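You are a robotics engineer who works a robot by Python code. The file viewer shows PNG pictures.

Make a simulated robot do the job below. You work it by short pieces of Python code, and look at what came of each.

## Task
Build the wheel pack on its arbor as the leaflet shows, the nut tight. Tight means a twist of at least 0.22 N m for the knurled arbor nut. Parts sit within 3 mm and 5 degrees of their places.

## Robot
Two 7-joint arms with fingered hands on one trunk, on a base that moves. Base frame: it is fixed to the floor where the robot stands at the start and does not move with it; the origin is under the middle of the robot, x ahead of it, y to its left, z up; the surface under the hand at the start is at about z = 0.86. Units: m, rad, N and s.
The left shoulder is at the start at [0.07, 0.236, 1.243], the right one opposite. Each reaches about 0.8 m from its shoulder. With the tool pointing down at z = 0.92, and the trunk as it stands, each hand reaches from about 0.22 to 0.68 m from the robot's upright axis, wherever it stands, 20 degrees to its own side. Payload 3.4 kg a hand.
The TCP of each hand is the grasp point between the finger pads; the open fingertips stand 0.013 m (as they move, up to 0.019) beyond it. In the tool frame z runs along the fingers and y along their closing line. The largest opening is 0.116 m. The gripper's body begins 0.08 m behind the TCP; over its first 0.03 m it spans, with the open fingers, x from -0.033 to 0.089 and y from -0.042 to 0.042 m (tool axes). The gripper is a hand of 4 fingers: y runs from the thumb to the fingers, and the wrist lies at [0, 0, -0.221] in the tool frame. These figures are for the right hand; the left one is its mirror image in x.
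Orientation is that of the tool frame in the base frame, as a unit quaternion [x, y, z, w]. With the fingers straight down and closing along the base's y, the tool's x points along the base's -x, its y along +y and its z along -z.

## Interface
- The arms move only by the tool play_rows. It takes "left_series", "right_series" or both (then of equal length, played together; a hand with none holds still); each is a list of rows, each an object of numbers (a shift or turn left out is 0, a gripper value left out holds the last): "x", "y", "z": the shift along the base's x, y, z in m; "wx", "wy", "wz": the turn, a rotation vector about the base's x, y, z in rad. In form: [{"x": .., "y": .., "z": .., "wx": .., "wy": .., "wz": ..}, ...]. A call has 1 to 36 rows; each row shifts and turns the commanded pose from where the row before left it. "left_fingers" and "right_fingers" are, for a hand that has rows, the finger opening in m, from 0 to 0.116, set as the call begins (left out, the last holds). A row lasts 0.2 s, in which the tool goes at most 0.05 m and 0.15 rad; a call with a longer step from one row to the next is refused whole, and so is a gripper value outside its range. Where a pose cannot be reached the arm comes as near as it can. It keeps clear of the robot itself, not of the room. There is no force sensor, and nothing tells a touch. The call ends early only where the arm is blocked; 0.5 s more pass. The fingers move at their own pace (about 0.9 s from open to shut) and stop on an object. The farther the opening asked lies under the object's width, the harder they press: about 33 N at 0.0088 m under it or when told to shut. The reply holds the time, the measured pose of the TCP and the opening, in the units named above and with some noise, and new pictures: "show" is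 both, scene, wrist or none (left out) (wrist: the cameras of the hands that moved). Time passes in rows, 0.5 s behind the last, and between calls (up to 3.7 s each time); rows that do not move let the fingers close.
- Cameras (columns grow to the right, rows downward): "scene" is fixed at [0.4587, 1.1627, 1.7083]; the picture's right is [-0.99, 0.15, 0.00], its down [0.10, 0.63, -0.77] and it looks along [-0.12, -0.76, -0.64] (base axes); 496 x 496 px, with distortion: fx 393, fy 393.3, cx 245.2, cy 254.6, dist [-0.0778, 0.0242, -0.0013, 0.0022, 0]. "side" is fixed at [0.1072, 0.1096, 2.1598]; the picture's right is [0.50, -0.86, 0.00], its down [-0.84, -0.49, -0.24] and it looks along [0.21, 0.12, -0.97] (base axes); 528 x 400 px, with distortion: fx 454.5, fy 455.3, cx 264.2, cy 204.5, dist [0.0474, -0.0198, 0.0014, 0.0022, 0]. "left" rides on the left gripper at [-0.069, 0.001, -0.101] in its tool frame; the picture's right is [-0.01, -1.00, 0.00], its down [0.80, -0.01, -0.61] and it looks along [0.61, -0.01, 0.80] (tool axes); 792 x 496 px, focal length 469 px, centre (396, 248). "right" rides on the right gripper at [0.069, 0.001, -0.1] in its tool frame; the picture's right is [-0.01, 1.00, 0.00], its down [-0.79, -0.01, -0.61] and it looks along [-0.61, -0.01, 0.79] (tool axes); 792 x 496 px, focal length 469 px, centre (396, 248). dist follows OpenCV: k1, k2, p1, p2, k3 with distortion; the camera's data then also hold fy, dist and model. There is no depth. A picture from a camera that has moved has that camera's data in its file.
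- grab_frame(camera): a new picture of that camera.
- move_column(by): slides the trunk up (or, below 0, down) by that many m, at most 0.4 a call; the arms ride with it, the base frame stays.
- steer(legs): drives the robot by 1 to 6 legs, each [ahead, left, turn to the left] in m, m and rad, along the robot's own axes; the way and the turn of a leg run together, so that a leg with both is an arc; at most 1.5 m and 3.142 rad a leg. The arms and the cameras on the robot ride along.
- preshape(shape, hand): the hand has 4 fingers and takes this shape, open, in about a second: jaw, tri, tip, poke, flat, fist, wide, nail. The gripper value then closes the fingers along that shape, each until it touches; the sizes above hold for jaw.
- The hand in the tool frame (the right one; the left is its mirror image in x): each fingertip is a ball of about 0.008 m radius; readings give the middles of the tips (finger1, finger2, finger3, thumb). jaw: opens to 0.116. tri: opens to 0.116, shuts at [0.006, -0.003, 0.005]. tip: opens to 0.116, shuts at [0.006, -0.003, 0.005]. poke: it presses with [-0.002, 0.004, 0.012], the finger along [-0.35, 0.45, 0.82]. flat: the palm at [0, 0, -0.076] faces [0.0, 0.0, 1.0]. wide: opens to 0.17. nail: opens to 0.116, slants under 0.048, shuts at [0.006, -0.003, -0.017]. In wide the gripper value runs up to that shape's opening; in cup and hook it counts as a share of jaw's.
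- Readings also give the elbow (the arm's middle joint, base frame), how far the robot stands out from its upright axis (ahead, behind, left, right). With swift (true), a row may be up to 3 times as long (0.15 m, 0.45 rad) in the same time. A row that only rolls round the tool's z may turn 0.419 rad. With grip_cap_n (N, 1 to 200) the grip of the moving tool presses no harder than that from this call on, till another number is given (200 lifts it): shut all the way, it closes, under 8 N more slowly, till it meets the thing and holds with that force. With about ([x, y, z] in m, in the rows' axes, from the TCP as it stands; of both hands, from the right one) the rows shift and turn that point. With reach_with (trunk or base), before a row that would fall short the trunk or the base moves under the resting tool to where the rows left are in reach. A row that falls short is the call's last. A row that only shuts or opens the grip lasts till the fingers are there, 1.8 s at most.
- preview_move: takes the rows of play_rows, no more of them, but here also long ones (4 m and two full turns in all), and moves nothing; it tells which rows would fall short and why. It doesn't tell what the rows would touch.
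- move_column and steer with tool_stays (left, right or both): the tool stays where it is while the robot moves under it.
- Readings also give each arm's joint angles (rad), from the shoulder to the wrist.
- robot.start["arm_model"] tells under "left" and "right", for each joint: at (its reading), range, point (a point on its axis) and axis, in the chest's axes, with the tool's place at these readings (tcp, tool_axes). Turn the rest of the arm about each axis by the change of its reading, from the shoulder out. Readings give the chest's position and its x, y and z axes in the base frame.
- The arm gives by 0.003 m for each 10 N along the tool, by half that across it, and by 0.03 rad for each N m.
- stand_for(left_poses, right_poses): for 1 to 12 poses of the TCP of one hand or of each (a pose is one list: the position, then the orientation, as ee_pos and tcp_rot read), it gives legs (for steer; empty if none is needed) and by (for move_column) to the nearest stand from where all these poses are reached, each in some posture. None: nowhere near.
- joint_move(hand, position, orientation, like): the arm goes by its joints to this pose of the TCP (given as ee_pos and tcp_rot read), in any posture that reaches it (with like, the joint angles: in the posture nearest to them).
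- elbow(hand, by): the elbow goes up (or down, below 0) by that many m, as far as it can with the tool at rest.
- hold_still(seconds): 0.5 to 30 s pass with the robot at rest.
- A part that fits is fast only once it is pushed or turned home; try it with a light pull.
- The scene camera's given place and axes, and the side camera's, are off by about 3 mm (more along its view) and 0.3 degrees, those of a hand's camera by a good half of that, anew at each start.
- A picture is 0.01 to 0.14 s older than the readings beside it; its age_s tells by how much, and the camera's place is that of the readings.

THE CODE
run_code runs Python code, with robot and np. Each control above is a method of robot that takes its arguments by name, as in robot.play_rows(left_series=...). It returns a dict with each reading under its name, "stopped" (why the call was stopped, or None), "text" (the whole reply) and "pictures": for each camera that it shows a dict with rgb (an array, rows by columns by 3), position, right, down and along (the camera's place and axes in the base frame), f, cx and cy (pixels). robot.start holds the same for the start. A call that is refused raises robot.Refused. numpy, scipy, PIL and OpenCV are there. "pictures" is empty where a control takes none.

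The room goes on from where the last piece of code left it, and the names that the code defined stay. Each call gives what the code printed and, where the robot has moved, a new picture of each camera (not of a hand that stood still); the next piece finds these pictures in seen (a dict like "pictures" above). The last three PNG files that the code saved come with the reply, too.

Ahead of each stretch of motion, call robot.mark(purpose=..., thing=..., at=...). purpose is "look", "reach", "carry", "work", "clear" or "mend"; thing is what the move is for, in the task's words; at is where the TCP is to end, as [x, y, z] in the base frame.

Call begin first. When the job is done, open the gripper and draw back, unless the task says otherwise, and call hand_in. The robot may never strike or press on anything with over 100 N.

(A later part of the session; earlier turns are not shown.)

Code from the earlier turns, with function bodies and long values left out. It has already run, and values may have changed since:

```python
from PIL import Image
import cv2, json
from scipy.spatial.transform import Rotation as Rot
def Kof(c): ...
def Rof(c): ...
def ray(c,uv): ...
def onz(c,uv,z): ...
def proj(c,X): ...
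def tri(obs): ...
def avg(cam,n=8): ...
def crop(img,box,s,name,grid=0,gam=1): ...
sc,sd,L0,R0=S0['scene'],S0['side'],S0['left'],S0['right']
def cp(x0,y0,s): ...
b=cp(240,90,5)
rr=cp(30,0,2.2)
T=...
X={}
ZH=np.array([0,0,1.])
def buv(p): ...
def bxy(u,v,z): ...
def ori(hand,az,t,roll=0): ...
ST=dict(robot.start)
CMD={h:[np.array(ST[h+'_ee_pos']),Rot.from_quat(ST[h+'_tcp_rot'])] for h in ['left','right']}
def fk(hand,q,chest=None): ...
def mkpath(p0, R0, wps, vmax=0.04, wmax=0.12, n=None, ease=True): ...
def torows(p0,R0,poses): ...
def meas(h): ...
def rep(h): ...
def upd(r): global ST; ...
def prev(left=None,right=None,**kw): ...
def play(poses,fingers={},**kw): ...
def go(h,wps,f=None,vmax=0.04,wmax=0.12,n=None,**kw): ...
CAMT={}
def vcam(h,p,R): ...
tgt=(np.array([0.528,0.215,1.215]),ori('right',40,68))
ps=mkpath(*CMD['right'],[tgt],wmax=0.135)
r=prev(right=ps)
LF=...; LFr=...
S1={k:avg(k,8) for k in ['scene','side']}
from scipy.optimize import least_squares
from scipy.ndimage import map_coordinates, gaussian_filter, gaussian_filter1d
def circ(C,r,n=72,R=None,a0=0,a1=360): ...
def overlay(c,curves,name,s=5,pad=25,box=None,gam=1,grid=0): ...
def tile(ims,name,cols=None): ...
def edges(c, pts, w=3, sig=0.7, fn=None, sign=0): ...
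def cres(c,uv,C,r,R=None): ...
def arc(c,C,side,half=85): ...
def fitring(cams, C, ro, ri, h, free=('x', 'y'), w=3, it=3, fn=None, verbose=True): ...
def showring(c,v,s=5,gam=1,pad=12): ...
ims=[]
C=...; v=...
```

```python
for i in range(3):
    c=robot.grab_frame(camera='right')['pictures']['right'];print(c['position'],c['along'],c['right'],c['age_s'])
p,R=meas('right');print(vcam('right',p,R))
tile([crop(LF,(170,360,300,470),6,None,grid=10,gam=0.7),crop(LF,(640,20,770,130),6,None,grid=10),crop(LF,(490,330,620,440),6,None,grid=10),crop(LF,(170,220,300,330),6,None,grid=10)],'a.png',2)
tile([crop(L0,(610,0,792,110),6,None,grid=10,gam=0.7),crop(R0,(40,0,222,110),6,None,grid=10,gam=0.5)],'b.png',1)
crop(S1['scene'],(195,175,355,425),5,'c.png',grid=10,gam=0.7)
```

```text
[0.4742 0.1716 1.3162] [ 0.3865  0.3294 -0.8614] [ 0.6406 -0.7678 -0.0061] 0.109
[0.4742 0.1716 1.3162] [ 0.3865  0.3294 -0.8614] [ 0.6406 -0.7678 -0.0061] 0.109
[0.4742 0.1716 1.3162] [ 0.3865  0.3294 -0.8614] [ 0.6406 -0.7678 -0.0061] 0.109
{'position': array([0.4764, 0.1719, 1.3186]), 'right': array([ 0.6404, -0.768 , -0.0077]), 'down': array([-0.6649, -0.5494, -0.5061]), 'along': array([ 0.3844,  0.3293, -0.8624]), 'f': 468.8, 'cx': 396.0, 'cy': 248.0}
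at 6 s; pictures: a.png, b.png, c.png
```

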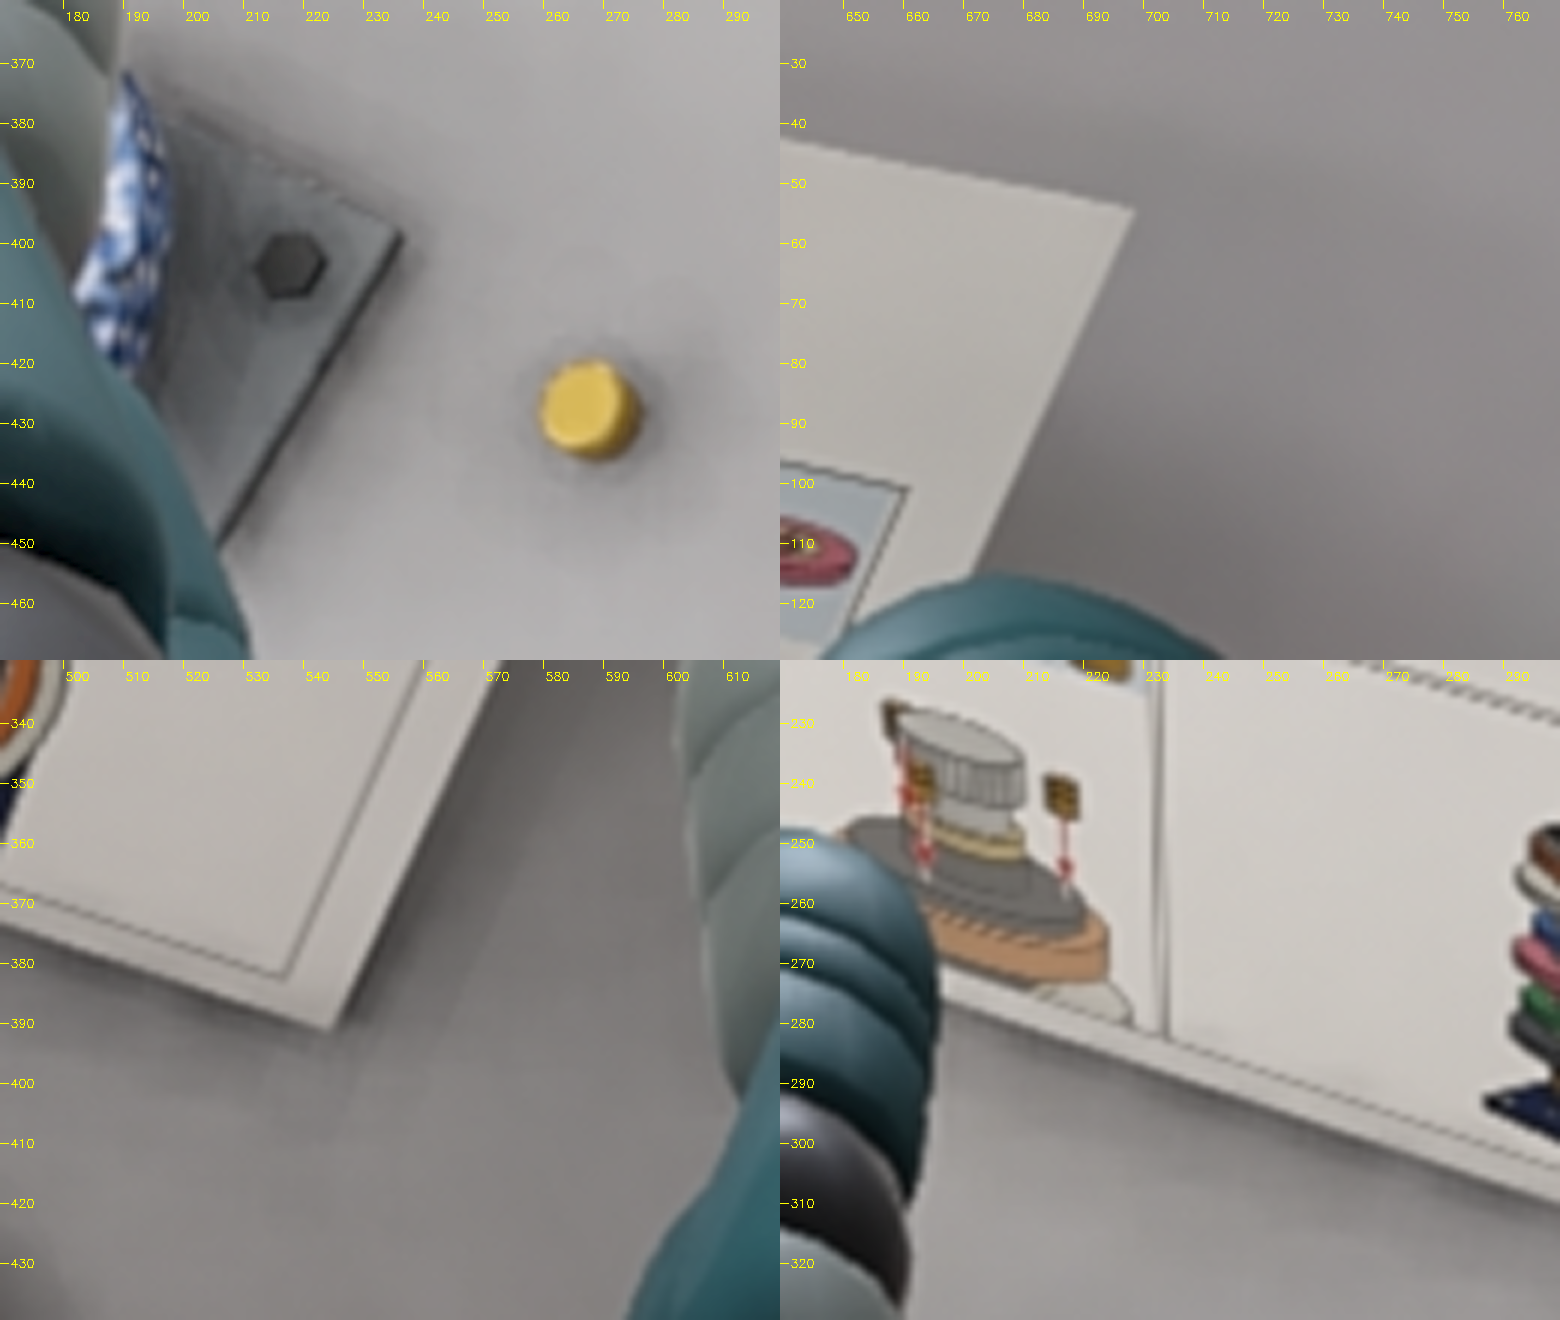

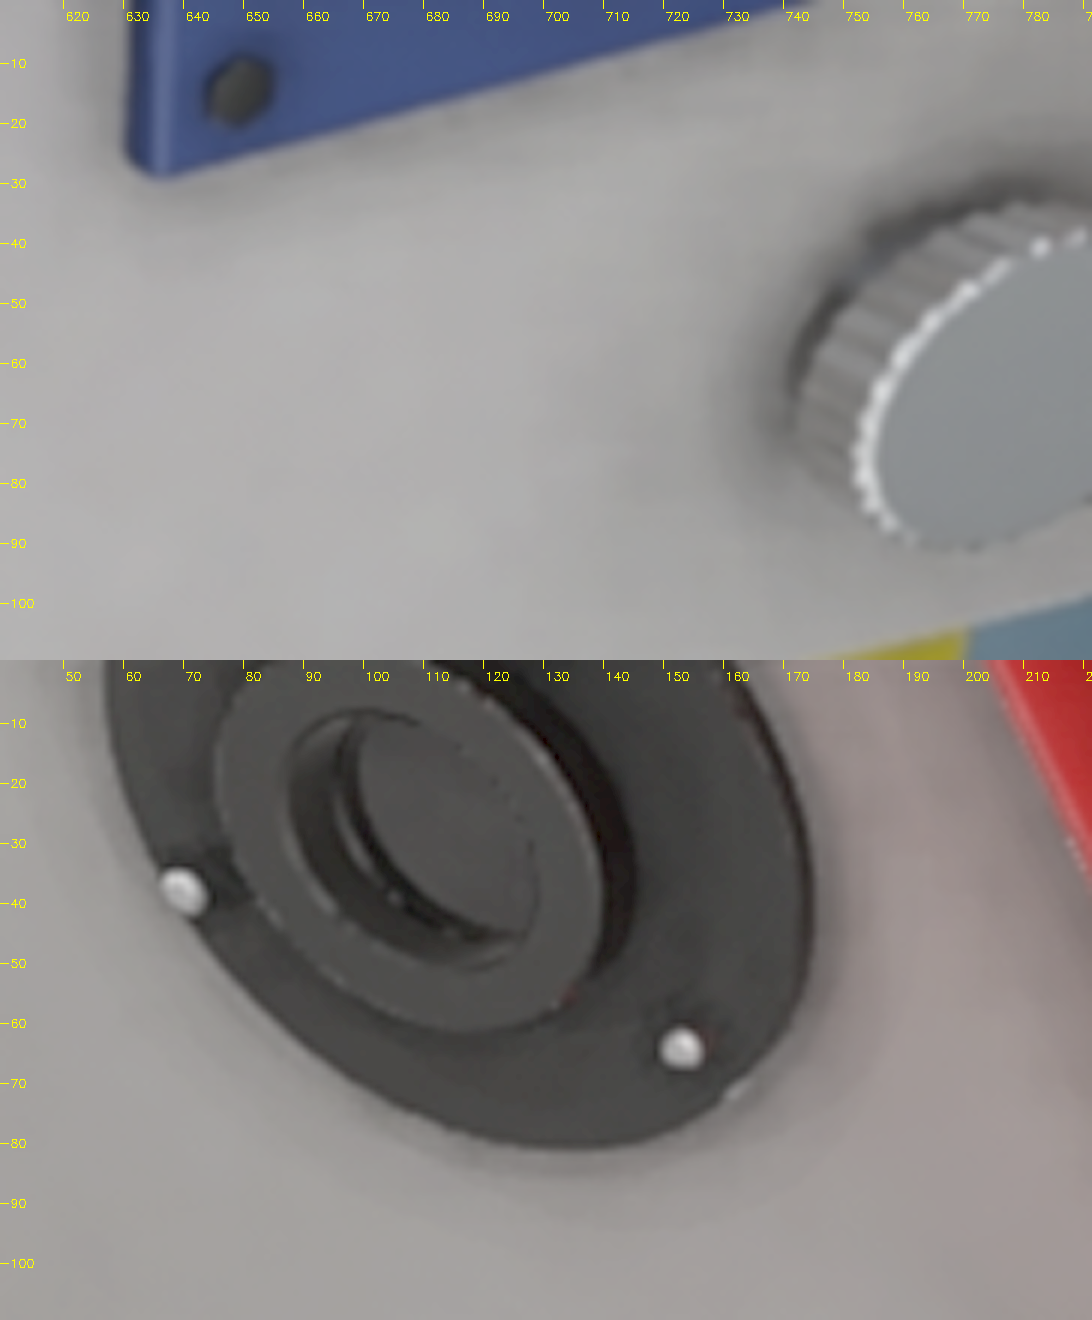

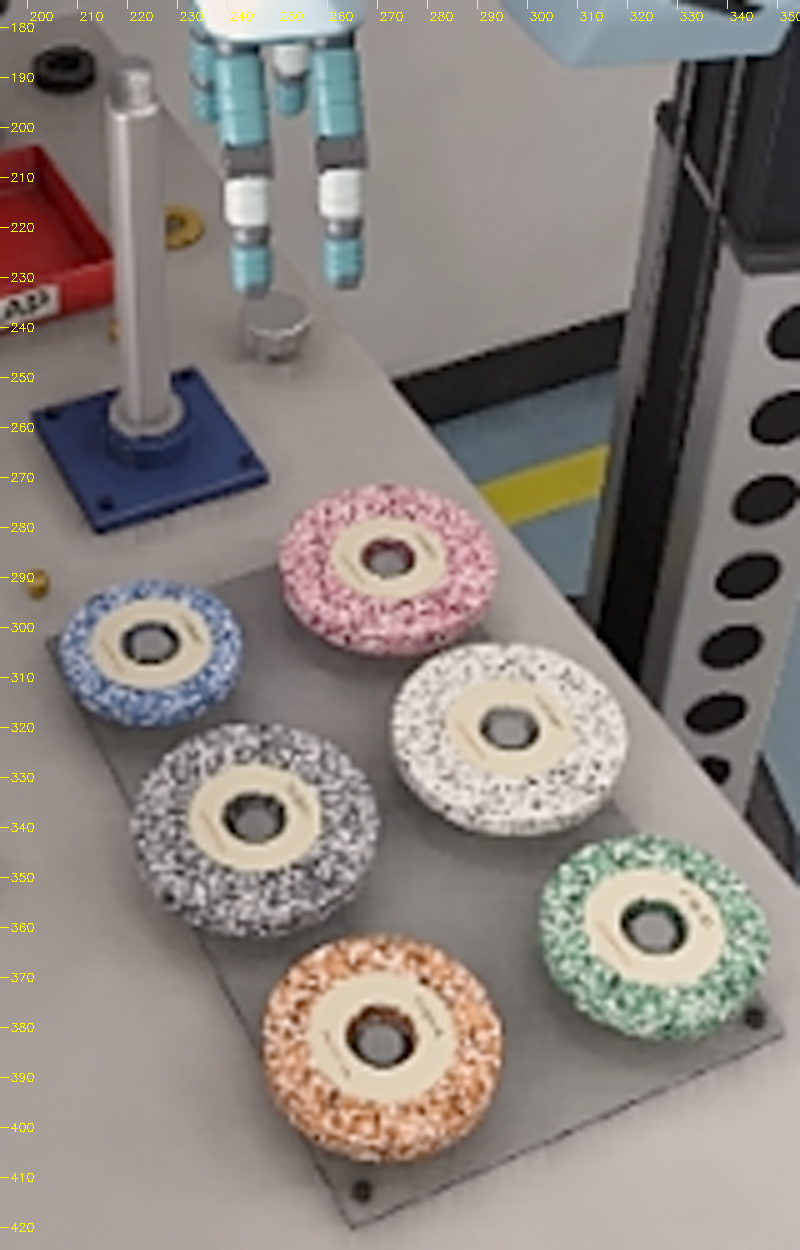

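```python
sc['name']='scene';sd['name']='side';L0['name']='left';R0['name']='right';LF['name']='right'
for k in S1:S1[k]['name']=k
a=cp(50,170,6); b=cp(240,90,5); c=cp(85,120,7); rr=cp(30,0,2.2); sc4=cp(50,170,4); b2=cp(340,90,5); s5=cp(195,175,5)
def ringc(cam,C,ro,ri,h,**k):
    v=fitring([cam],C,ro,ri,h,free=('x','y'),verbose=False,**k);return proj(cam,v['C'])
OBS={
'leafTR':[(sc,a(151,219)),(sd,(370.6,62.6)),(LF,(698.7,54.3))],
'leafBR':[(sd,b(528,322)),(R0,(499.6,174.2)),(LF,(544.7,391.7))],
'w1':[(LF,(266.3,426.8)),(sc,a(914,722)),(sd,b(117,436))],
'rackbolt':[(LF,(217.8,403.7)),(sd,c(1125,380))],
'boltFL':[(L0,(649.7,14.5)),(sd,b(118,705)),(sc,a(1165,581))],
'boltBL':[(sd,b(158,546)),(sc,a(996,633))],
'boltBR':[(sd,b(320,589)),(sc,a(932,526))],
'boltFR':[(sd,b(281,745)),(sc,a(1096,480))],
'arbortop':T['arbortop'],'leafTL':T['leafTL'],'leafBL':T['leafBL'],
}
for k,ro,h,cams in [('brassA',.0278,.012,[sc,sd,R0,LF])]:
    OBS[k]=[(cam,ringc(cam,onz(cam,uv,0.872),ro,.0163,h,w=2)) for cam,uv in T[k]+[(LF,(455,452))]]
for k,z,h,extra in [('silver1',.884,.024,[]),('silver2',.884,.024,[]),('black1',.8725,.0125,[(S1['side'],b2(367,361))]),('black2',.8725,.0125,[])]:
    OBS[k]=[(cam,ringc(cam,onz(cam,uv,z),.028,.0163,h,w=2)) for cam,uv in T[k]+extra]
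OBS['flangeS']=T['flangeS']
for k in ['pink','white','green','orange']:
    OBS[k]=[(cam,ringc(cam,onz(cam,uv,0.9),.0163,0,None,w=2)*0+np.array(uv)) for cam,uv in T[k]]
for k in ['grey','blue']:OBS[k]=T[k]
KZ={'brassA':0.012,'silver1':.024,'silver2':.024,'black1':.0125,'black2':.0125}
CAL={k:np.zeros(6) for k in ['scene','side','left','right']}
def cal(c,d=None):
    if d is None:
        if c.get('calibrated'):c=c['raw']
        d=CAL[c['name']]
    R=Rof(c);o=dict(c);o['position']=np.array(c['position'])+R.T@d[:3]
    R2=Rot.from_rotvec(d[3:]).as_matrix().T@R
    o['right'],o['down'],o['along']=R2;o['calibrated']=True;o['raw']=c;return o
def bundle(OBS,KZ,sig=0.4):
    names=list(OBS);cn=list(CAL)
    x0=np.r_[np.concatenate([CAL[k] for k in cn]),0.86,np.concatenate([tri(OBS[k])[0] for k in names])]
    pri={'scene':[.003,.003,.006]+[.005]*3,'side':[.003,.003,.006]+[.005]*3,'left':[.0017,.0017,.003]+[.003]*3,'right':[.0017,.0017,.003]+[.003]*3}
    def f(x):
        D={k:x[6*i:6*i+6] for i,k in enumerate(cn)};r=[D[k]/pri[k] for k in cn];cc={}
        for j,k in enumerate(names):
            Xj=x[25+3*j:28+3*j]
            for cam,uv in OBS[k]:
                if id(cam) not in cc:cc[id(cam)]=cal(cam,D[cam['name']])
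                r.append((proj(cc[id(cam)],Xj)-uv)/(sig if cam['name'] in('scene','side') else sig*1.5))
            if k in KZ:r.append([(Xj[2]-KZ[k]-x[24])/0.0005])
        r.append([(x[24]-0.86)/0.005])
        return np.concatenate(r)
    s=least_squares(f,x0,x_scale=1e-3,loss='soft_l1');sg=np.sqrt(np.diag(np.linalg.inv(s.jac.T@s.jac)))
    for i,k in enumerate(cn):CAL[k]=s.x[6*i:6*i+6];print(k,CAL[k]*1e3,sg[6*i:6*i+6]*1e3)
    print('table',s.x[24],sg[24])
    for j,k in enumerate(names):
        X[k]=s.x[25+3*j:28+3*j];print(k,X[k],[np.round(proj(cal(cam),X[k])-uv,1).tolist() for cam,uv in OBS[k]])
bundle(OBS,KZ)
ims=[]
for cam in [R0,L0]:
    h=cam['name'];t,M=CAMT[h];cv=vcam(h,np.zeros(3),Rot.identity());cv['position']=np.array([0.069 if h=='right' else -0.069,0.001,-0.1005]);cv['rgb']=cam['rgb']
    cs=[]
    for sx in(-1,1):
        for sy in(-1,1):
            Cc=np.array([.019*sx,.066*sy,.005]);d=Cc-cv['position'];Rr=Rot.align_vectors([d],[ZH])[0];cs.append(circ(Cc,0.008,40,Rr))
    ims.append(overlay(cv,cs,None,2,box=(0,90,792,330)))
tile(ims,'a.png',1)
```

```text
scene [-0.5434  0.0018  1.8071  0.0951  0.4704 -4.6952] [2.3761 2.5651 4.0377 2.462  1.9963 3.2288]
side [ 0.1818 -0.0356  2.0173  3.5944  3.3302 -0.7752] [2.5961 2.7052 3.926  2.1342 1.9377 2.1226]
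left [-0.5572  2.4069  2.013  -2.9286 -0.1816 -0.4026] [1.4938 2.6062 1.9118 4.2703 2.561  2.3763]
right [ 0.0105 -1.1502  3.1373  1.6048 -0.0323  1.1012] [1.1065 1.3406 2.4145 2.7707 2.2781 2.2424]
table 0.8600155834323389 0.002843797026670864
leafTR [0.7878 0.1908 1.1244] [[0.1, 0.0], [0.1, -0.0], [-0.0, -0.0]]
leafBR [0.6453 0.1376 0.8694] [[-0.3, 0.2], [-0.0, 0.0], [0.1, -0.1]]
w1 [0.4585 0.3131 0.8733] [[0.0, -0.1], [-0.0, -0.0], [-0.0, 0.3]]
rackbolt [0.4429 0.3654 0.8656] [[0.0, 0.1], [-0.1, -0.2]]
boltFL [0.3194 0.2316 0.8771] [[0.2, 0.1], [-0.1, -0.1], [-0.1, 0.3]]
boltBL [0.4121 0.2584 0.8776] [[-0.0, 0.0], [-0.0, -0.0]]
boltBR [0.4382 0.1645 0.875 ] [[0.1, -0.1], [0.1, 0.0]]
boltFR [0.3457 0.1396 0.8769] [[-0.2, 0.2], [-0.3, -0.0]]
arbortop [0.3794 0.1996 1.1487] [[-0.1, -0.0], [-0.1, 0.1]]
leafTL [0.6408 0.5852 1.1227] [[-0.1, -0.0], [-0.1, 0.1]]
leafBL [0.4996 0.5302 0.8659] [[0.4, 0.1], [0.3, -0.3]]
brassA [0.5494 0.1718 0.8719] [[0.1, -0.1], [0.1, -0.0], [0.1, 0.2], [-0.1, 0.1]]
silver1 [ 0.7202 -0.1822  0.884 ] [[0.0, -0.1], [0.2, -0.2], [0.1, -0.2]]
silver2 [0.8264 0.0563 0.884 ] [[-0.1, -0.1], [-0.1, -0.0]]
black1 [ 0.7249 -0.0488  0.8726] [[-0.1, 0.3], [-0.1, -0.0], [-0.0, 0.0]]
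black2 [0.7195 0.0668 0.8725] [[-0.0, -0.0], [-0.0, -0.0]]
flangeS [ 0.8805 -0.091   0.8748] [[0.0, 0.0], [0.0, 0.0]]
pink [0.2546 0.3594 0.9061] [[0.3, -0.3], [0.3, 0.1], [-0.3, -0.2]]
white [0.2155 0.4943 0.9028] [[-0.1, 0.1], [0.1, -0.0], [-0.0, 0.1]]
green [0.1768 0.6289 0.9029] [[-0.1, -0.0], [-0.1, 0.1], [-0.0, -0.0]]
orange [0.3215 0.6701 0.9052] [[-0.0, 0.1], [0.1, -0.1], [0.0, 0.1]]
grey [0.3599 0.5361 0.904 ] [[0.0, 0.0], [0.0, -0.0]]
blue [0.3985 0.404  0.902 ] [[-0.0, -0.0], [-0.0, 0.0]]
at 6 s; pictures: a.png
```

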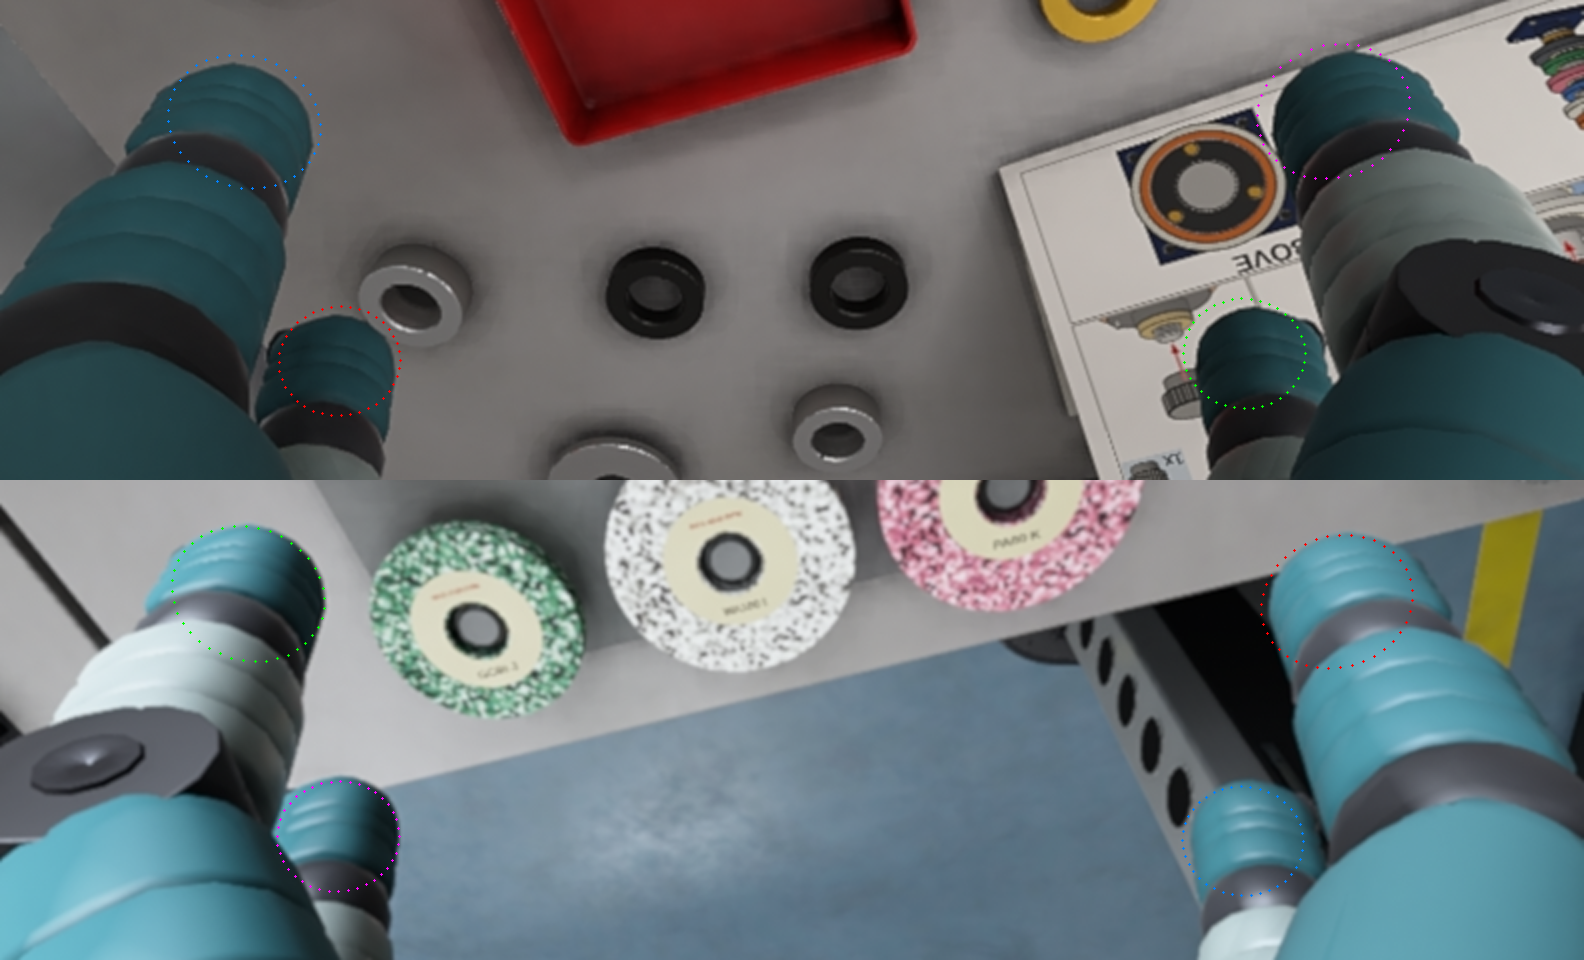

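```python
TNOM={'right':np.array([0.069,0.001,-0.1003]),'left':np.array([-0.069,0.001,-0.1007])}
def toolcam(h,d=None):
    M=CAMT[h][1];cv=dict(position=TNOM[h].copy(),right=M[0],down=M[1],along=M[2],f=468.8,cx=396.,cy=248.,name=h)
    return cal(cv,d)
TIPE={}
ims=[]
for cam in [LF,L0]:
    h=cam['name'];cv=toolcam(h);cv['rgb']=cam['rgb'];TIPE[h]=[]
    im=crop(cam,(0,90,792,330),2,None)
    for sx in(-1,1):
        for sy in(-1,1):
            Cc=np.array([.019*sx,.066*sy,.005]);d=Cc-cv['position'];d/=np.linalg.norm(d)
            fd=np.array([0,-0.25*sy,1.]);e1=fd-d*(fd@d);e1/=np.linalg.norm(e1);e2=np.cross(d,e1)
            an=np.radians(np.linspace(-60,60,25));pts=Cc+0.0078*(np.outer(np.cos(an),e1)+np.outer(np.sin(an),e2))
            e,_=edges(cv,pts,6,fn=lambda im:(im[...,1]+im[...,2])/2-im[...,0]);TIPE[h].append((Cc,e))
            for u,v_ in e:cv2.circle(im,(int((u+.5)*2),int((v_-90+.5)*2)),1,(255,0,0),-1)
    ims.append(im)
tile(ims,'a.png',1)
def tipres(h,d,rho,dz=0,dy=0):
    cv=toolcam(h,d);r=[]
    for Cc,e in TIPE[h]:
        v=ray(cv,e);q=Cc+[0,dy*np.sign(Cc[1]),dz]-cv['position'];r.append(np.linalg.norm(np.cross(v,q),axis=1)-rho)
    return np.concatenate(r)
def f(x):
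    pri=np.array([.0017,.0017,.003]+[.003]*3)
    return np.r_[tipres('right',x[:6],*x[12:])/0.0005,tipres('left',x[6:12],*x[12:])/0.0005,x[:6]/pri,x[6:12]/pri,x[13]/0.0005,x[14]/0.0005]
s=least_squares(f,np.r_[np.zeros(12),0.008,0,0],x_scale=1e-3,loss='soft_l1');print(s.x*1e3,np.median(np.abs(s.fun))*.5)
```

```text
[-0.3645 -2.1036  3.0948 -5.3479 -0.5216  0.3881 -0.5937  1.2666  2.6074  1.0087  0.5138 -1.053   8.1403 -0.11    0.0734] 0.18416396569466245
at 6 s; pictures: a.png
```

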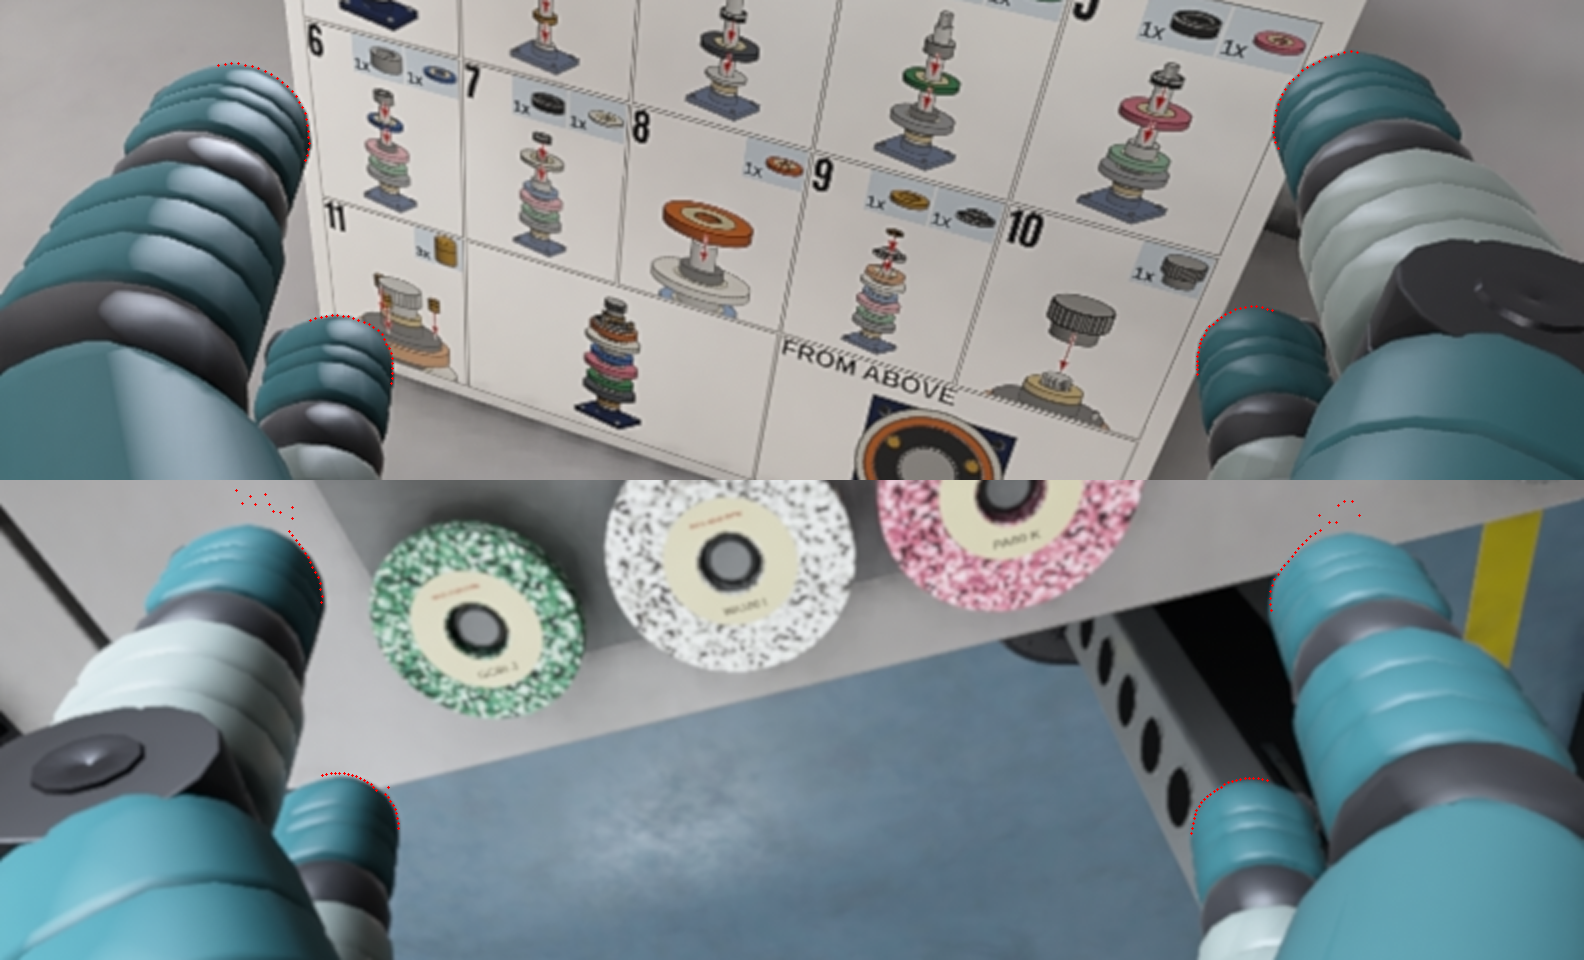

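```python
cam=L0;h='left';cv=toolcam(h,np.zeros(6));cv['rgb']=cam['rgb'];TIPE[h]=[]
for sx in(-1,1):
    for sy in(-1,1):
        Cc=np.array([.019*sx,.066*sy,.005]);d=Cc-cv['position'];d/=np.linalg.norm(d)
        fd=np.array([0,-0.25*sy,1.]);e1=fd-d*(fd@d);e1/=np.linalg.norm(e1);e2=np.cross(d,e1)
        an=np.radians(np.linspace(-60,60,25));pts=Cc+0.0078*(np.outer(np.cos(an),e1)+np.outer(np.sin(an),e2))
        e,_=edges(cv,pts,6,fn=lambda im:(im[...,1]+im[...,2])/2-im[...,0]);TIPE[h].append((Cc,e))
def bundle(OBS,KZ,sig=0.4,show=True):
    global ZT
    names=list(OBS);cn=list(CAL)
    x0=np.r_[np.concatenate([CAL[k] for k in cn]),0.86,np.concatenate([tri(OBS[k])[0] for k in names]),0.008,0,0]
    pri={'scene':[.003,.003,.006]+[.005]*3,'side':[.003,.003,.006]+[.005]*3,'left':[.0017,.0017,.003]+[.003]*3,'right':[.0017,.0017,.003]+[.003]*3}
    def f(x):
        D={k:x[6*i:6*i+6] for i,k in enumerate(cn)};r=[D[k]/pri[k] for k in cn];cc={}
        for j,k in enumerate(names):
            Xj=x[25+3*j:28+3*j]
            for cam,uv in OBS[k]:
                if id(cam) not in cc:cc[id(cam)]=cal(cam,D[cam['name']])
                r.append((proj(cc[id(cam)],Xj)-uv)/(sig if cam['name'] in('scene','side') else sig*1.5))
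            if k in KZ:r.append([(Xj[2]-KZ[k]-x[24])/0.0005])
        r.append([(x[24]-0.86)/0.005,x[-1]/0.0007,x[-2]/0.0007])
        for h in TIPE:r.append(tipres(h,D[h],*x[-3:])/0.0015)
        return np.concatenate(r)
    s=least_squares(f,x0,x_scale=1e-3,loss='soft_l1');sg=np.sqrt(np.diag(np.linalg.inv(s.jac.T@s.jac)))
    for i,k in enumerate(cn):CAL[k]=s.x[6*i:6*i+6];print(k,CAL[k]*1e3,sg[6*i:6*i+6]*1e3)
    ZT=s.x[24];print('table',s.x[24],sg[24],'tips',s.x[-3:])
    for j,k in enumerate(names):
        X[k]=s.x[25+3*j:28+3*j]
        if show:print(k,X[k],[np.round(proj(cal(cam),X[k])-uv,1).tolist() for cam,uv in OBS[k]])
bundle(OBS,KZ)
scc,sdc,L0c=cal(S1['scene']),cal(S1['side']),cal(L0)
WH={};ims=[]
for k,ro in [('grey',.0625),('green',.055),('pink',.0625),('blue',.05),('white',.0625),('orange',.055)]:
    cams=[scc,sdc]+([L0c] if k in('green','pink','white') else [])
    print(k,end=' ');WH[k]=fitring(cams,X[k],ro,0,0.018,free=('ro','h'),w=2);ims.append(showring(scc,WH[k],7,pad=6))
tile(ims,'a.png',3)
A=X['arbortop'].copy();print('bolt centre',np.mean([X[k] for k in['boltFL','boltFR','boltBL','boltBR']],0))
cs=[circ([A[0],A[1],z],r,36) for z,r in[(1.149,.011),(1.125,.015),(0.905,.022),(0.895,.025),(0.872,.025)]]
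tile([overlay(scc,cs,None,10,pad=8),overlay(sdc,cs,None,14,pad=8)],'b.png')
```

```text
scene [-0.7409 -0.0942  2.0014  0.3922  0.794  -3.9032] [2.3111 2.4834 3.4332 2.2021 1.8923 2.7838]
side [ 0.0069 -0.1022  2.0505  3.4891  3.4752 -0.3198] [2.5333 2.6927 3.0588 2.0767 1.8728 1.8344]
left [ -0.4485  -0.7371   0.3601 -10.3342  -0.2557   0.2852] [0.4532 0.6447 1.0395 3.6235 2.4898 1.9612]
right [-0.5366 -0.8087  2.1623  2.1992  0.6448  0.999 ] [0.3759 0.6699 1.0081 1.6589 1.4148 1.7908]
table 0.860792930383024 0.0020169270599514964 tips [0.0077 0.     0.0003]
leafTR [0.7872 0.1907 1.1252] [[0.1, 0.0], [0.1, -0.0], [-0.0, -0.0]]
leafBR [0.6448 0.1375 0.8701] [[-0.3, 0.2], [-0.0, 0.0], [0.2, -0.1]]
w1 [0.458  0.3129 0.874 ] [[0.1, -0.2], [0.1, -0.1], [-0.1, 0.3]]
rackbolt [0.4425 0.365  0.867 ] [[0.0, 0.1], [-0.1, -0.1]]
boltFL [0.3193 0.2315 0.8775] [[0.2, 0.1], [-0.1, -0.1], [-0.1, 0.3]]
boltBL [0.4119 0.2583 0.8782] [[-0.0, 0.0], [-0.0, -0.0]]
boltBR [0.4379 0.1644 0.8756] [[0.1, -0.1], [0.1, 0.0]]
boltFR [0.3454 0.1395 0.8775] [[-0.2, 0.2], [-0.3, -0.1]]
arbortop [0.3792 0.1996 1.1492] [[-0.1, -0.0], [-0.1, 0.1]]
leafTL [0.6407 0.5848 1.1231] [[-0.1, -0.0], [-0.1, 0.1]]
leafBL [0.4995 0.5299 0.8664] [[0.4, 0.1], [0.3, -0.3]]
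brassA [0.5489 0.1716 0.8727] [[0.2, -0.2], [0.1, 0.0], [0.1, 0.2], [-0.1, 0.0]]
silver1 [ 0.7196 -0.1823  0.8848] [[0.0, -0.1], [0.2, -0.2], [0.1, -0.2]]
silver2 [0.8258 0.0561 0.8848] [[-0.1, -0.1], [-0.1, -0.0]]
black1 [ 0.7244 -0.0489  0.8734] [[-0.1, 0.3], [-0.1, -0.0], [-0.0, 0.0]]
black2 [0.7189 0.0666 0.8733] [[-0.0, -0.0], [-0.0, 0.0]]
flangeS [ 0.8798 -0.0911  0.8756] [[-0.0, -0.0], [-0.0, -0.0]]
pink [0.2546 0.3592 0.9064] [[0.2, -0.3], [0.3, 0.1], [-0.3, -0.2]]
white [0.2156 0.4942 0.9032] [[-0.1, 0.1], [0.1, -0.0], [-0.0, 0.1]]
green [0.1769 0.6289 0.9034] [[-0.0, -0.0], [-0.1, 0.0], [0.0, -0.1]]
orange [0.3218 0.6699 0.9054] [[-0.1, 0.1], [0.1, -0.2], [0.0, 0.2]]
grey [0.3599 0.5359 0.9044] [[0.0, 0.0], [0.0, -0.0]]
blue [0.3984 0.4039 0.9025] [[-0.0, -0.0], [-0.0, 0.0]]
grey {'x': 0.3599, 'y': 0.5359, 'z': 0.9044, 'ro': 0.0625, 'ri': 0.0, 'h': -0.0008} med res 0.36 158
green {'x': 0.1769, 'y': 0.6289, 'z': 0.9034, 'ro': 0.0534, 'ri': 0.0, 'h': 0.0146} med res 0.69 239
pink {'x': 0.2546, 'y': 0.3592, 'z': 0.9064, 'ro': 0.0615, 'ri': 0.0, 'h': 0.0176} med res 0.73 239
blue {'x': 0.3984, 'y': 0.4039, 'z': 0.9025, 'ro': 0.0495, 'ri': 0.0, 'h': 0.0037} med res 0.4 160
white {'x': 0.2156, 'y': 0.4942, 'z': 0.9032, 'ro': 0.0624, 'ri': 0.0, 'h': 0.0113} med res 0.28 240
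orange {'x': 0.3218, 'y': 0.6699, 'z': 0.9054, 'ro': 0.055, 'ri': 0.0, 'h': 0.0013} med res 0.37 160
bolt centre [0.3786 0.1984 0.8772]
at 6 s; pictures: a.png, b.png
```

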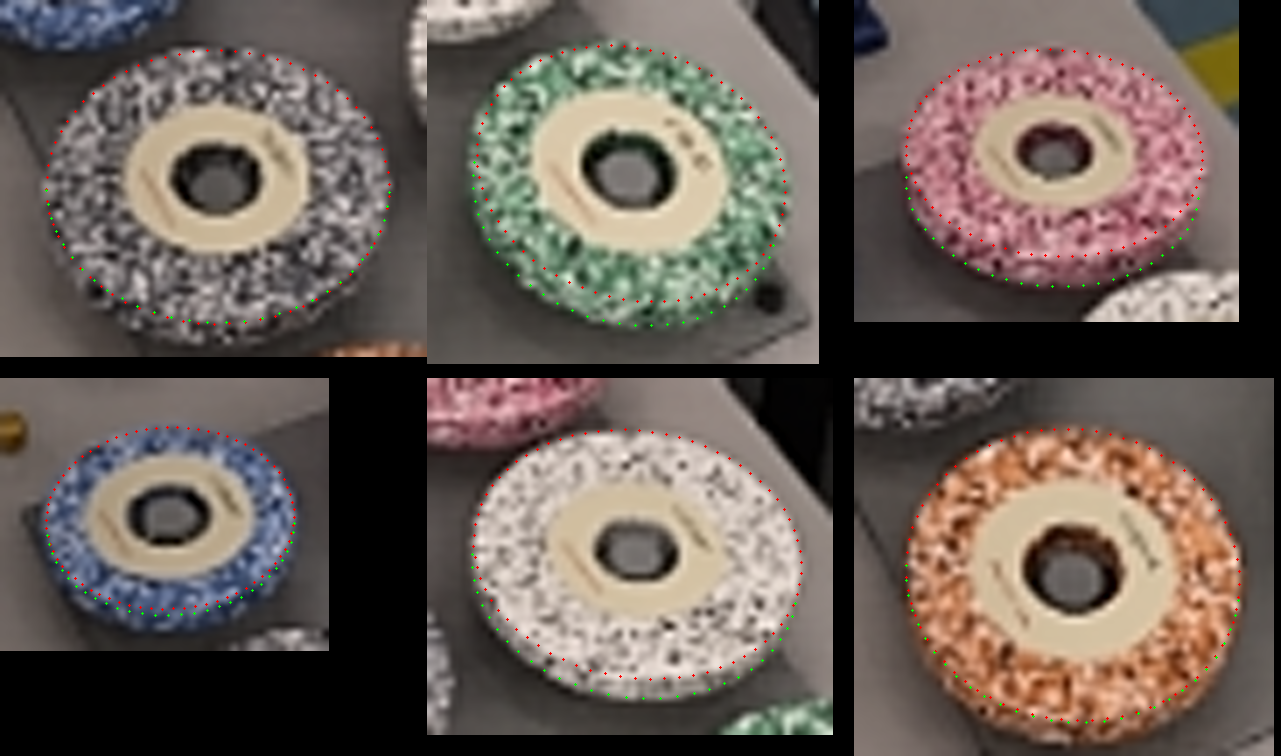

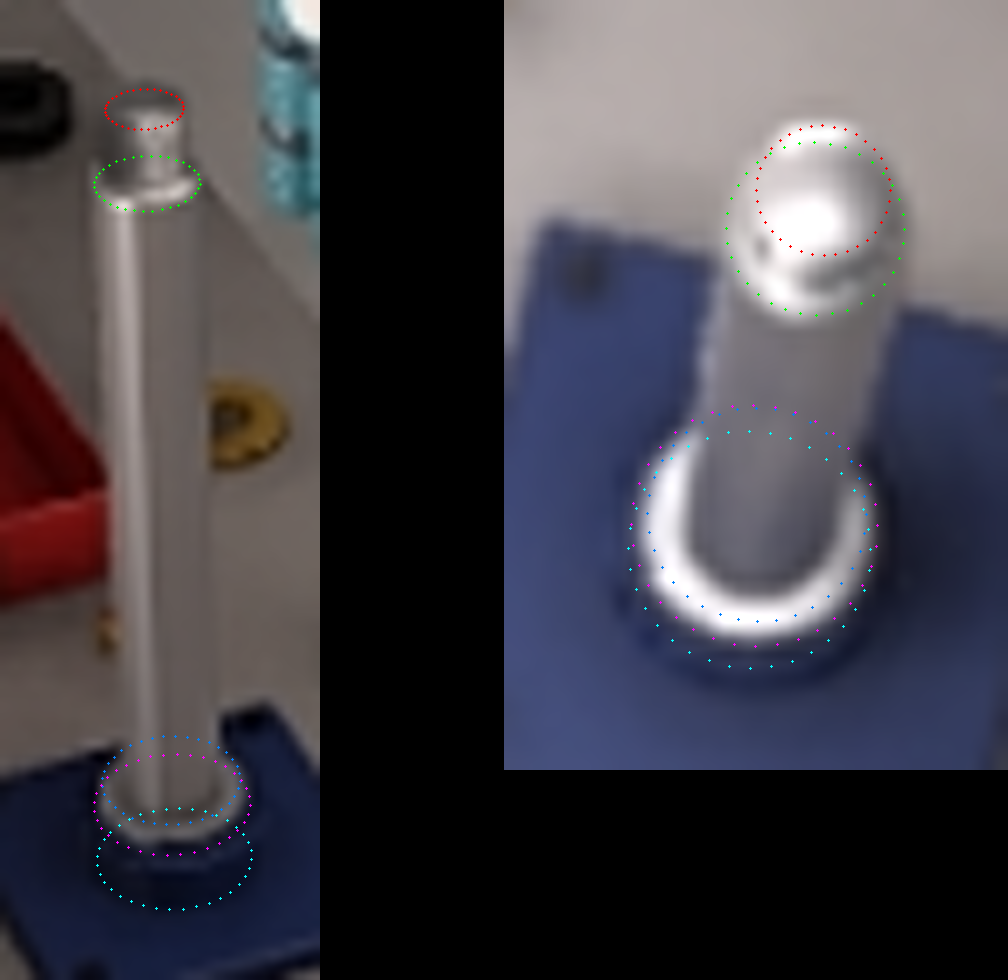

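```python
GP={'right':np.array([-0.019,0,0.005]),'left':np.array([0.019,0,0.005])}
def snap(h,n=3):
    c=avg(h,n);c['name']=h;return cal(c)
def tool(c):
    h=c['name'];raw=c['raw'];R=Rot.from_matrix(Rof(raw).T@CAMT[h][1]);return np.array(raw['position'])-R.apply(TNOM[h]),R
def gpose(h,G,az,t,gp=None):
    R=ori(h,az,t);return (np.array(G,float)-R.apply(GP[h] if gp is None else gp),R)
def offs(h,c):
    p,R=tool(c);print(h,'true-cmd mm',np.round((p-CMD[h][0])*1e3,1),'deg',np.round(np.degrees((R*CMD[h][1].inv()).as_rotvec()),2));return p-CMD[h][0]
G=X['brassA']+[0,0,0.03]
tg=gpose('right',G,30,66)
ps=mkpath(*CMD['right'],[tg])
r=prev(right=ps)
if 'fall short' not in r['text']:
    robot.mark(purpose='reach',thing='brass ring',at=gpose('right',X['brassA'],30,66)[0].tolist())
    play({'right':ps},{'right':0.082})
    c1=snap('right');offs('right',c1);print(ST['right_fingertips'],ST['chest position'])
    v=fitring([c1],X['brassA'],.028,.0163,.012,free=('x','y'),w=6)
    v=fitring([c1,cal(LF),cal(R0)],v['C'],.028,.0163,.012,free=('x','y','z','ro','ri','h'),w=3)
    tile([showring(c1,v,4)],'a.png')
```

```text
every row is in reach
right fingertips at the last pose, as now bent (base frame): [[0.593, 0.122, 0.938], [0.579, 0.114, 0.903], [0.514, 0.229, 0.903], [0.527, 0.237, 0.937]]
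right pos [0.5471 0.1743 0.922 ] err mm [-4.5  1.1 -0.1] rot err deg [-0.2   0.28 -0.23] grip 0.0819 q [ 0.64 -0.02 -1.23  1.34 -0.32 -0.78  2.62] elbow [0.2375, -0.2021, 1.0308]
right true-cmd mm [-3.2  2.  -0.3] deg [-0.21  0.28 -0.07]
[[0.019, 0.049, 0.0051], [-0.0194, 0.0496, 0.0051], [-0.0188, -0.0497, 0.0049], [0.0192, -0.0493, 0.0053]] [0.0025, 0.0021, 1.2429]
{'x': 0.5489, 'y': 0.1727, 'z': 0.8727, 'ro': 0.028, 'ri': 0.0163, 'h': 0.012} med res 0.52 120
{'x': 0.549, 'y': 0.1721, 'z': 0.8744, 'ro': 0.027, 'ri': 0.0167, 'h': 0.0136} med res 0.41 360
at 8 s; pictures: scene, right, side, a.png
```

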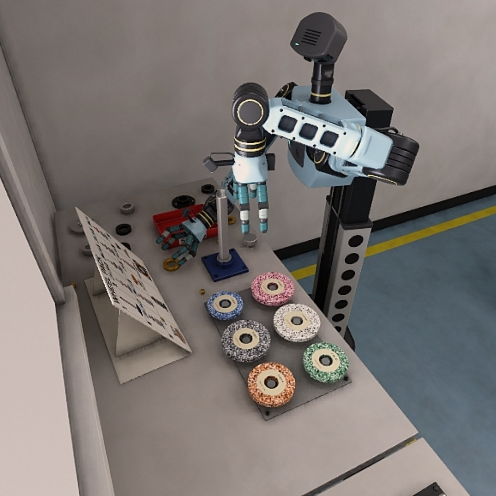

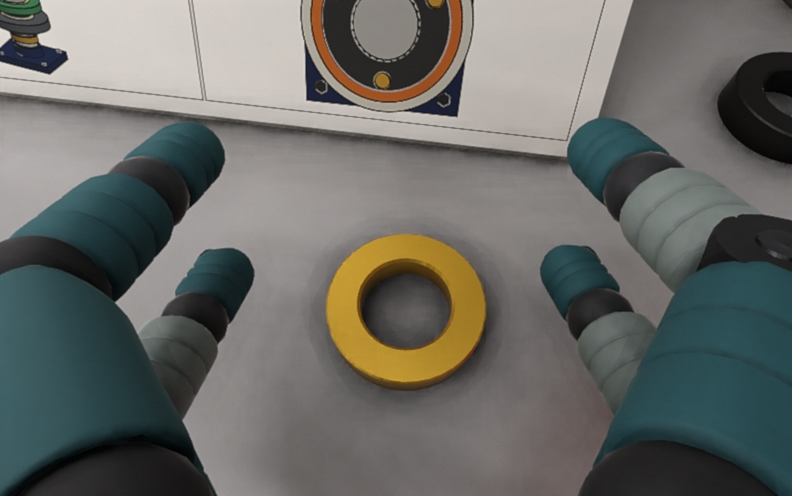

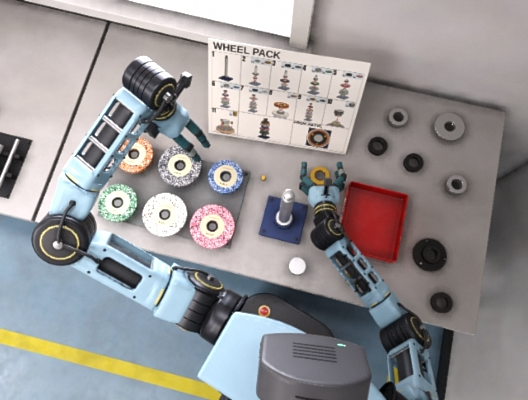

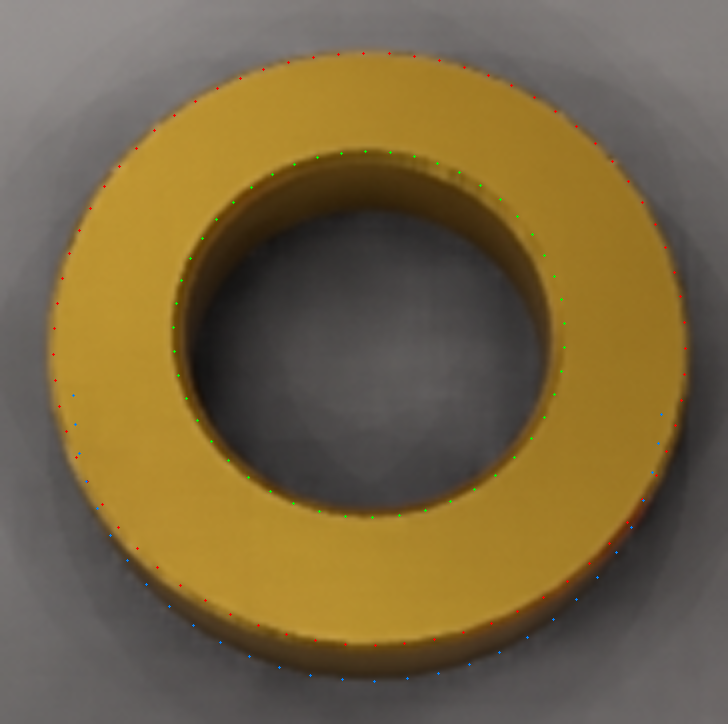

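```python
def grip(h,f,n=1,**kw):
    r=play({h:[tuple(CMD[h])]*n},{h:f},**kw);print(np.array(ST[h+'_fingertips']));return r
off=offs('right',c1)
G=np.array([0.549,0.1723,0.8700])
p,R=gpose('right',G,30,66)
go('right',[(p-off,R)],vmax=0.015)
c2=snap('right');offs('right',c2);pt,Rt=tool(c2);print('tips mid',pt+Rt.apply(GP['right']))
v=fitring([c2],v['C'],.027,.0167,None,free=('x','y'),w=5)
v=fitring([c2,c1,cal(LF),cal(R0)],v['C'],.027,.0167,None,free=('x','y','z','ro','ri'),w=3)
grip('right',0.048)
c3=snap('right');offs('right',c3)
v3=fitring([c3],v['C'],v['ro'],v['ri'],None,free=('x','y','z'),w=8)
tile([showring(c2,v,3,pad=60),showring(c3,v3,3,pad=60)],'a.png')
```

```text
right true-cmd mm [-3.2  2.  -0.3] deg [-0.21  0.28 -0.07]
right pos [0.5506 0.1716 0.8906] err mm [-4.4 -0.2  0.9] rot err deg [-0.26  0.26 -0.14] grip 0.0819 q [ 0.57 -0.06 -1.18  1.23 -0.42 -0.68  2.63] elbow [0.225, -0.1947, 1.0203]
right true-cmd mm [-4.1  0.9  1. ] deg [-0.34  0.41 -0.05]
tips mid [0.548  0.1711 0.8713]
{'x': 0.5479, 'y': 0.1728, 'z': 0.8744, 'ro': 0.027, 'ri': 0.0167, 'h': None} med res 0.19 80
{'x': 0.5481, 'y': 0.1721, 'z': 0.8736, 'ro': 0.0279, 'ri': 0.016, 'h': None} med res 0.59 320
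right pos [0.5503 0.1717 0.8908] err mm [-4.7 -0.1  1.1] rot err deg [-0.29  0.25 -0.29] grip 0.0496 q [ 0.57 -0.06 -1.18  1.23 -0.42 -0.68  2.62] elbow [0.225, -0.1947, 1.0203]
[[ 0.0184  0.0318  0.0041]
 [-0.0192  0.034   0.0049]
 [-0.0192 -0.0337  0.0049]
 [ 0.019  -0.0322  0.0049]]
right true-cmd mm [-4.5  1.1  1.2] deg [-0.33  0.41 -0.05]
{'x': 0.5477, 'y': 0.1715, 'z': 0.8735, 'ro': 0.0279, 'ri': 0.016, 'h': None} med res 0.5 80
at 11 s; pictures: scene, right, side, a.png
```

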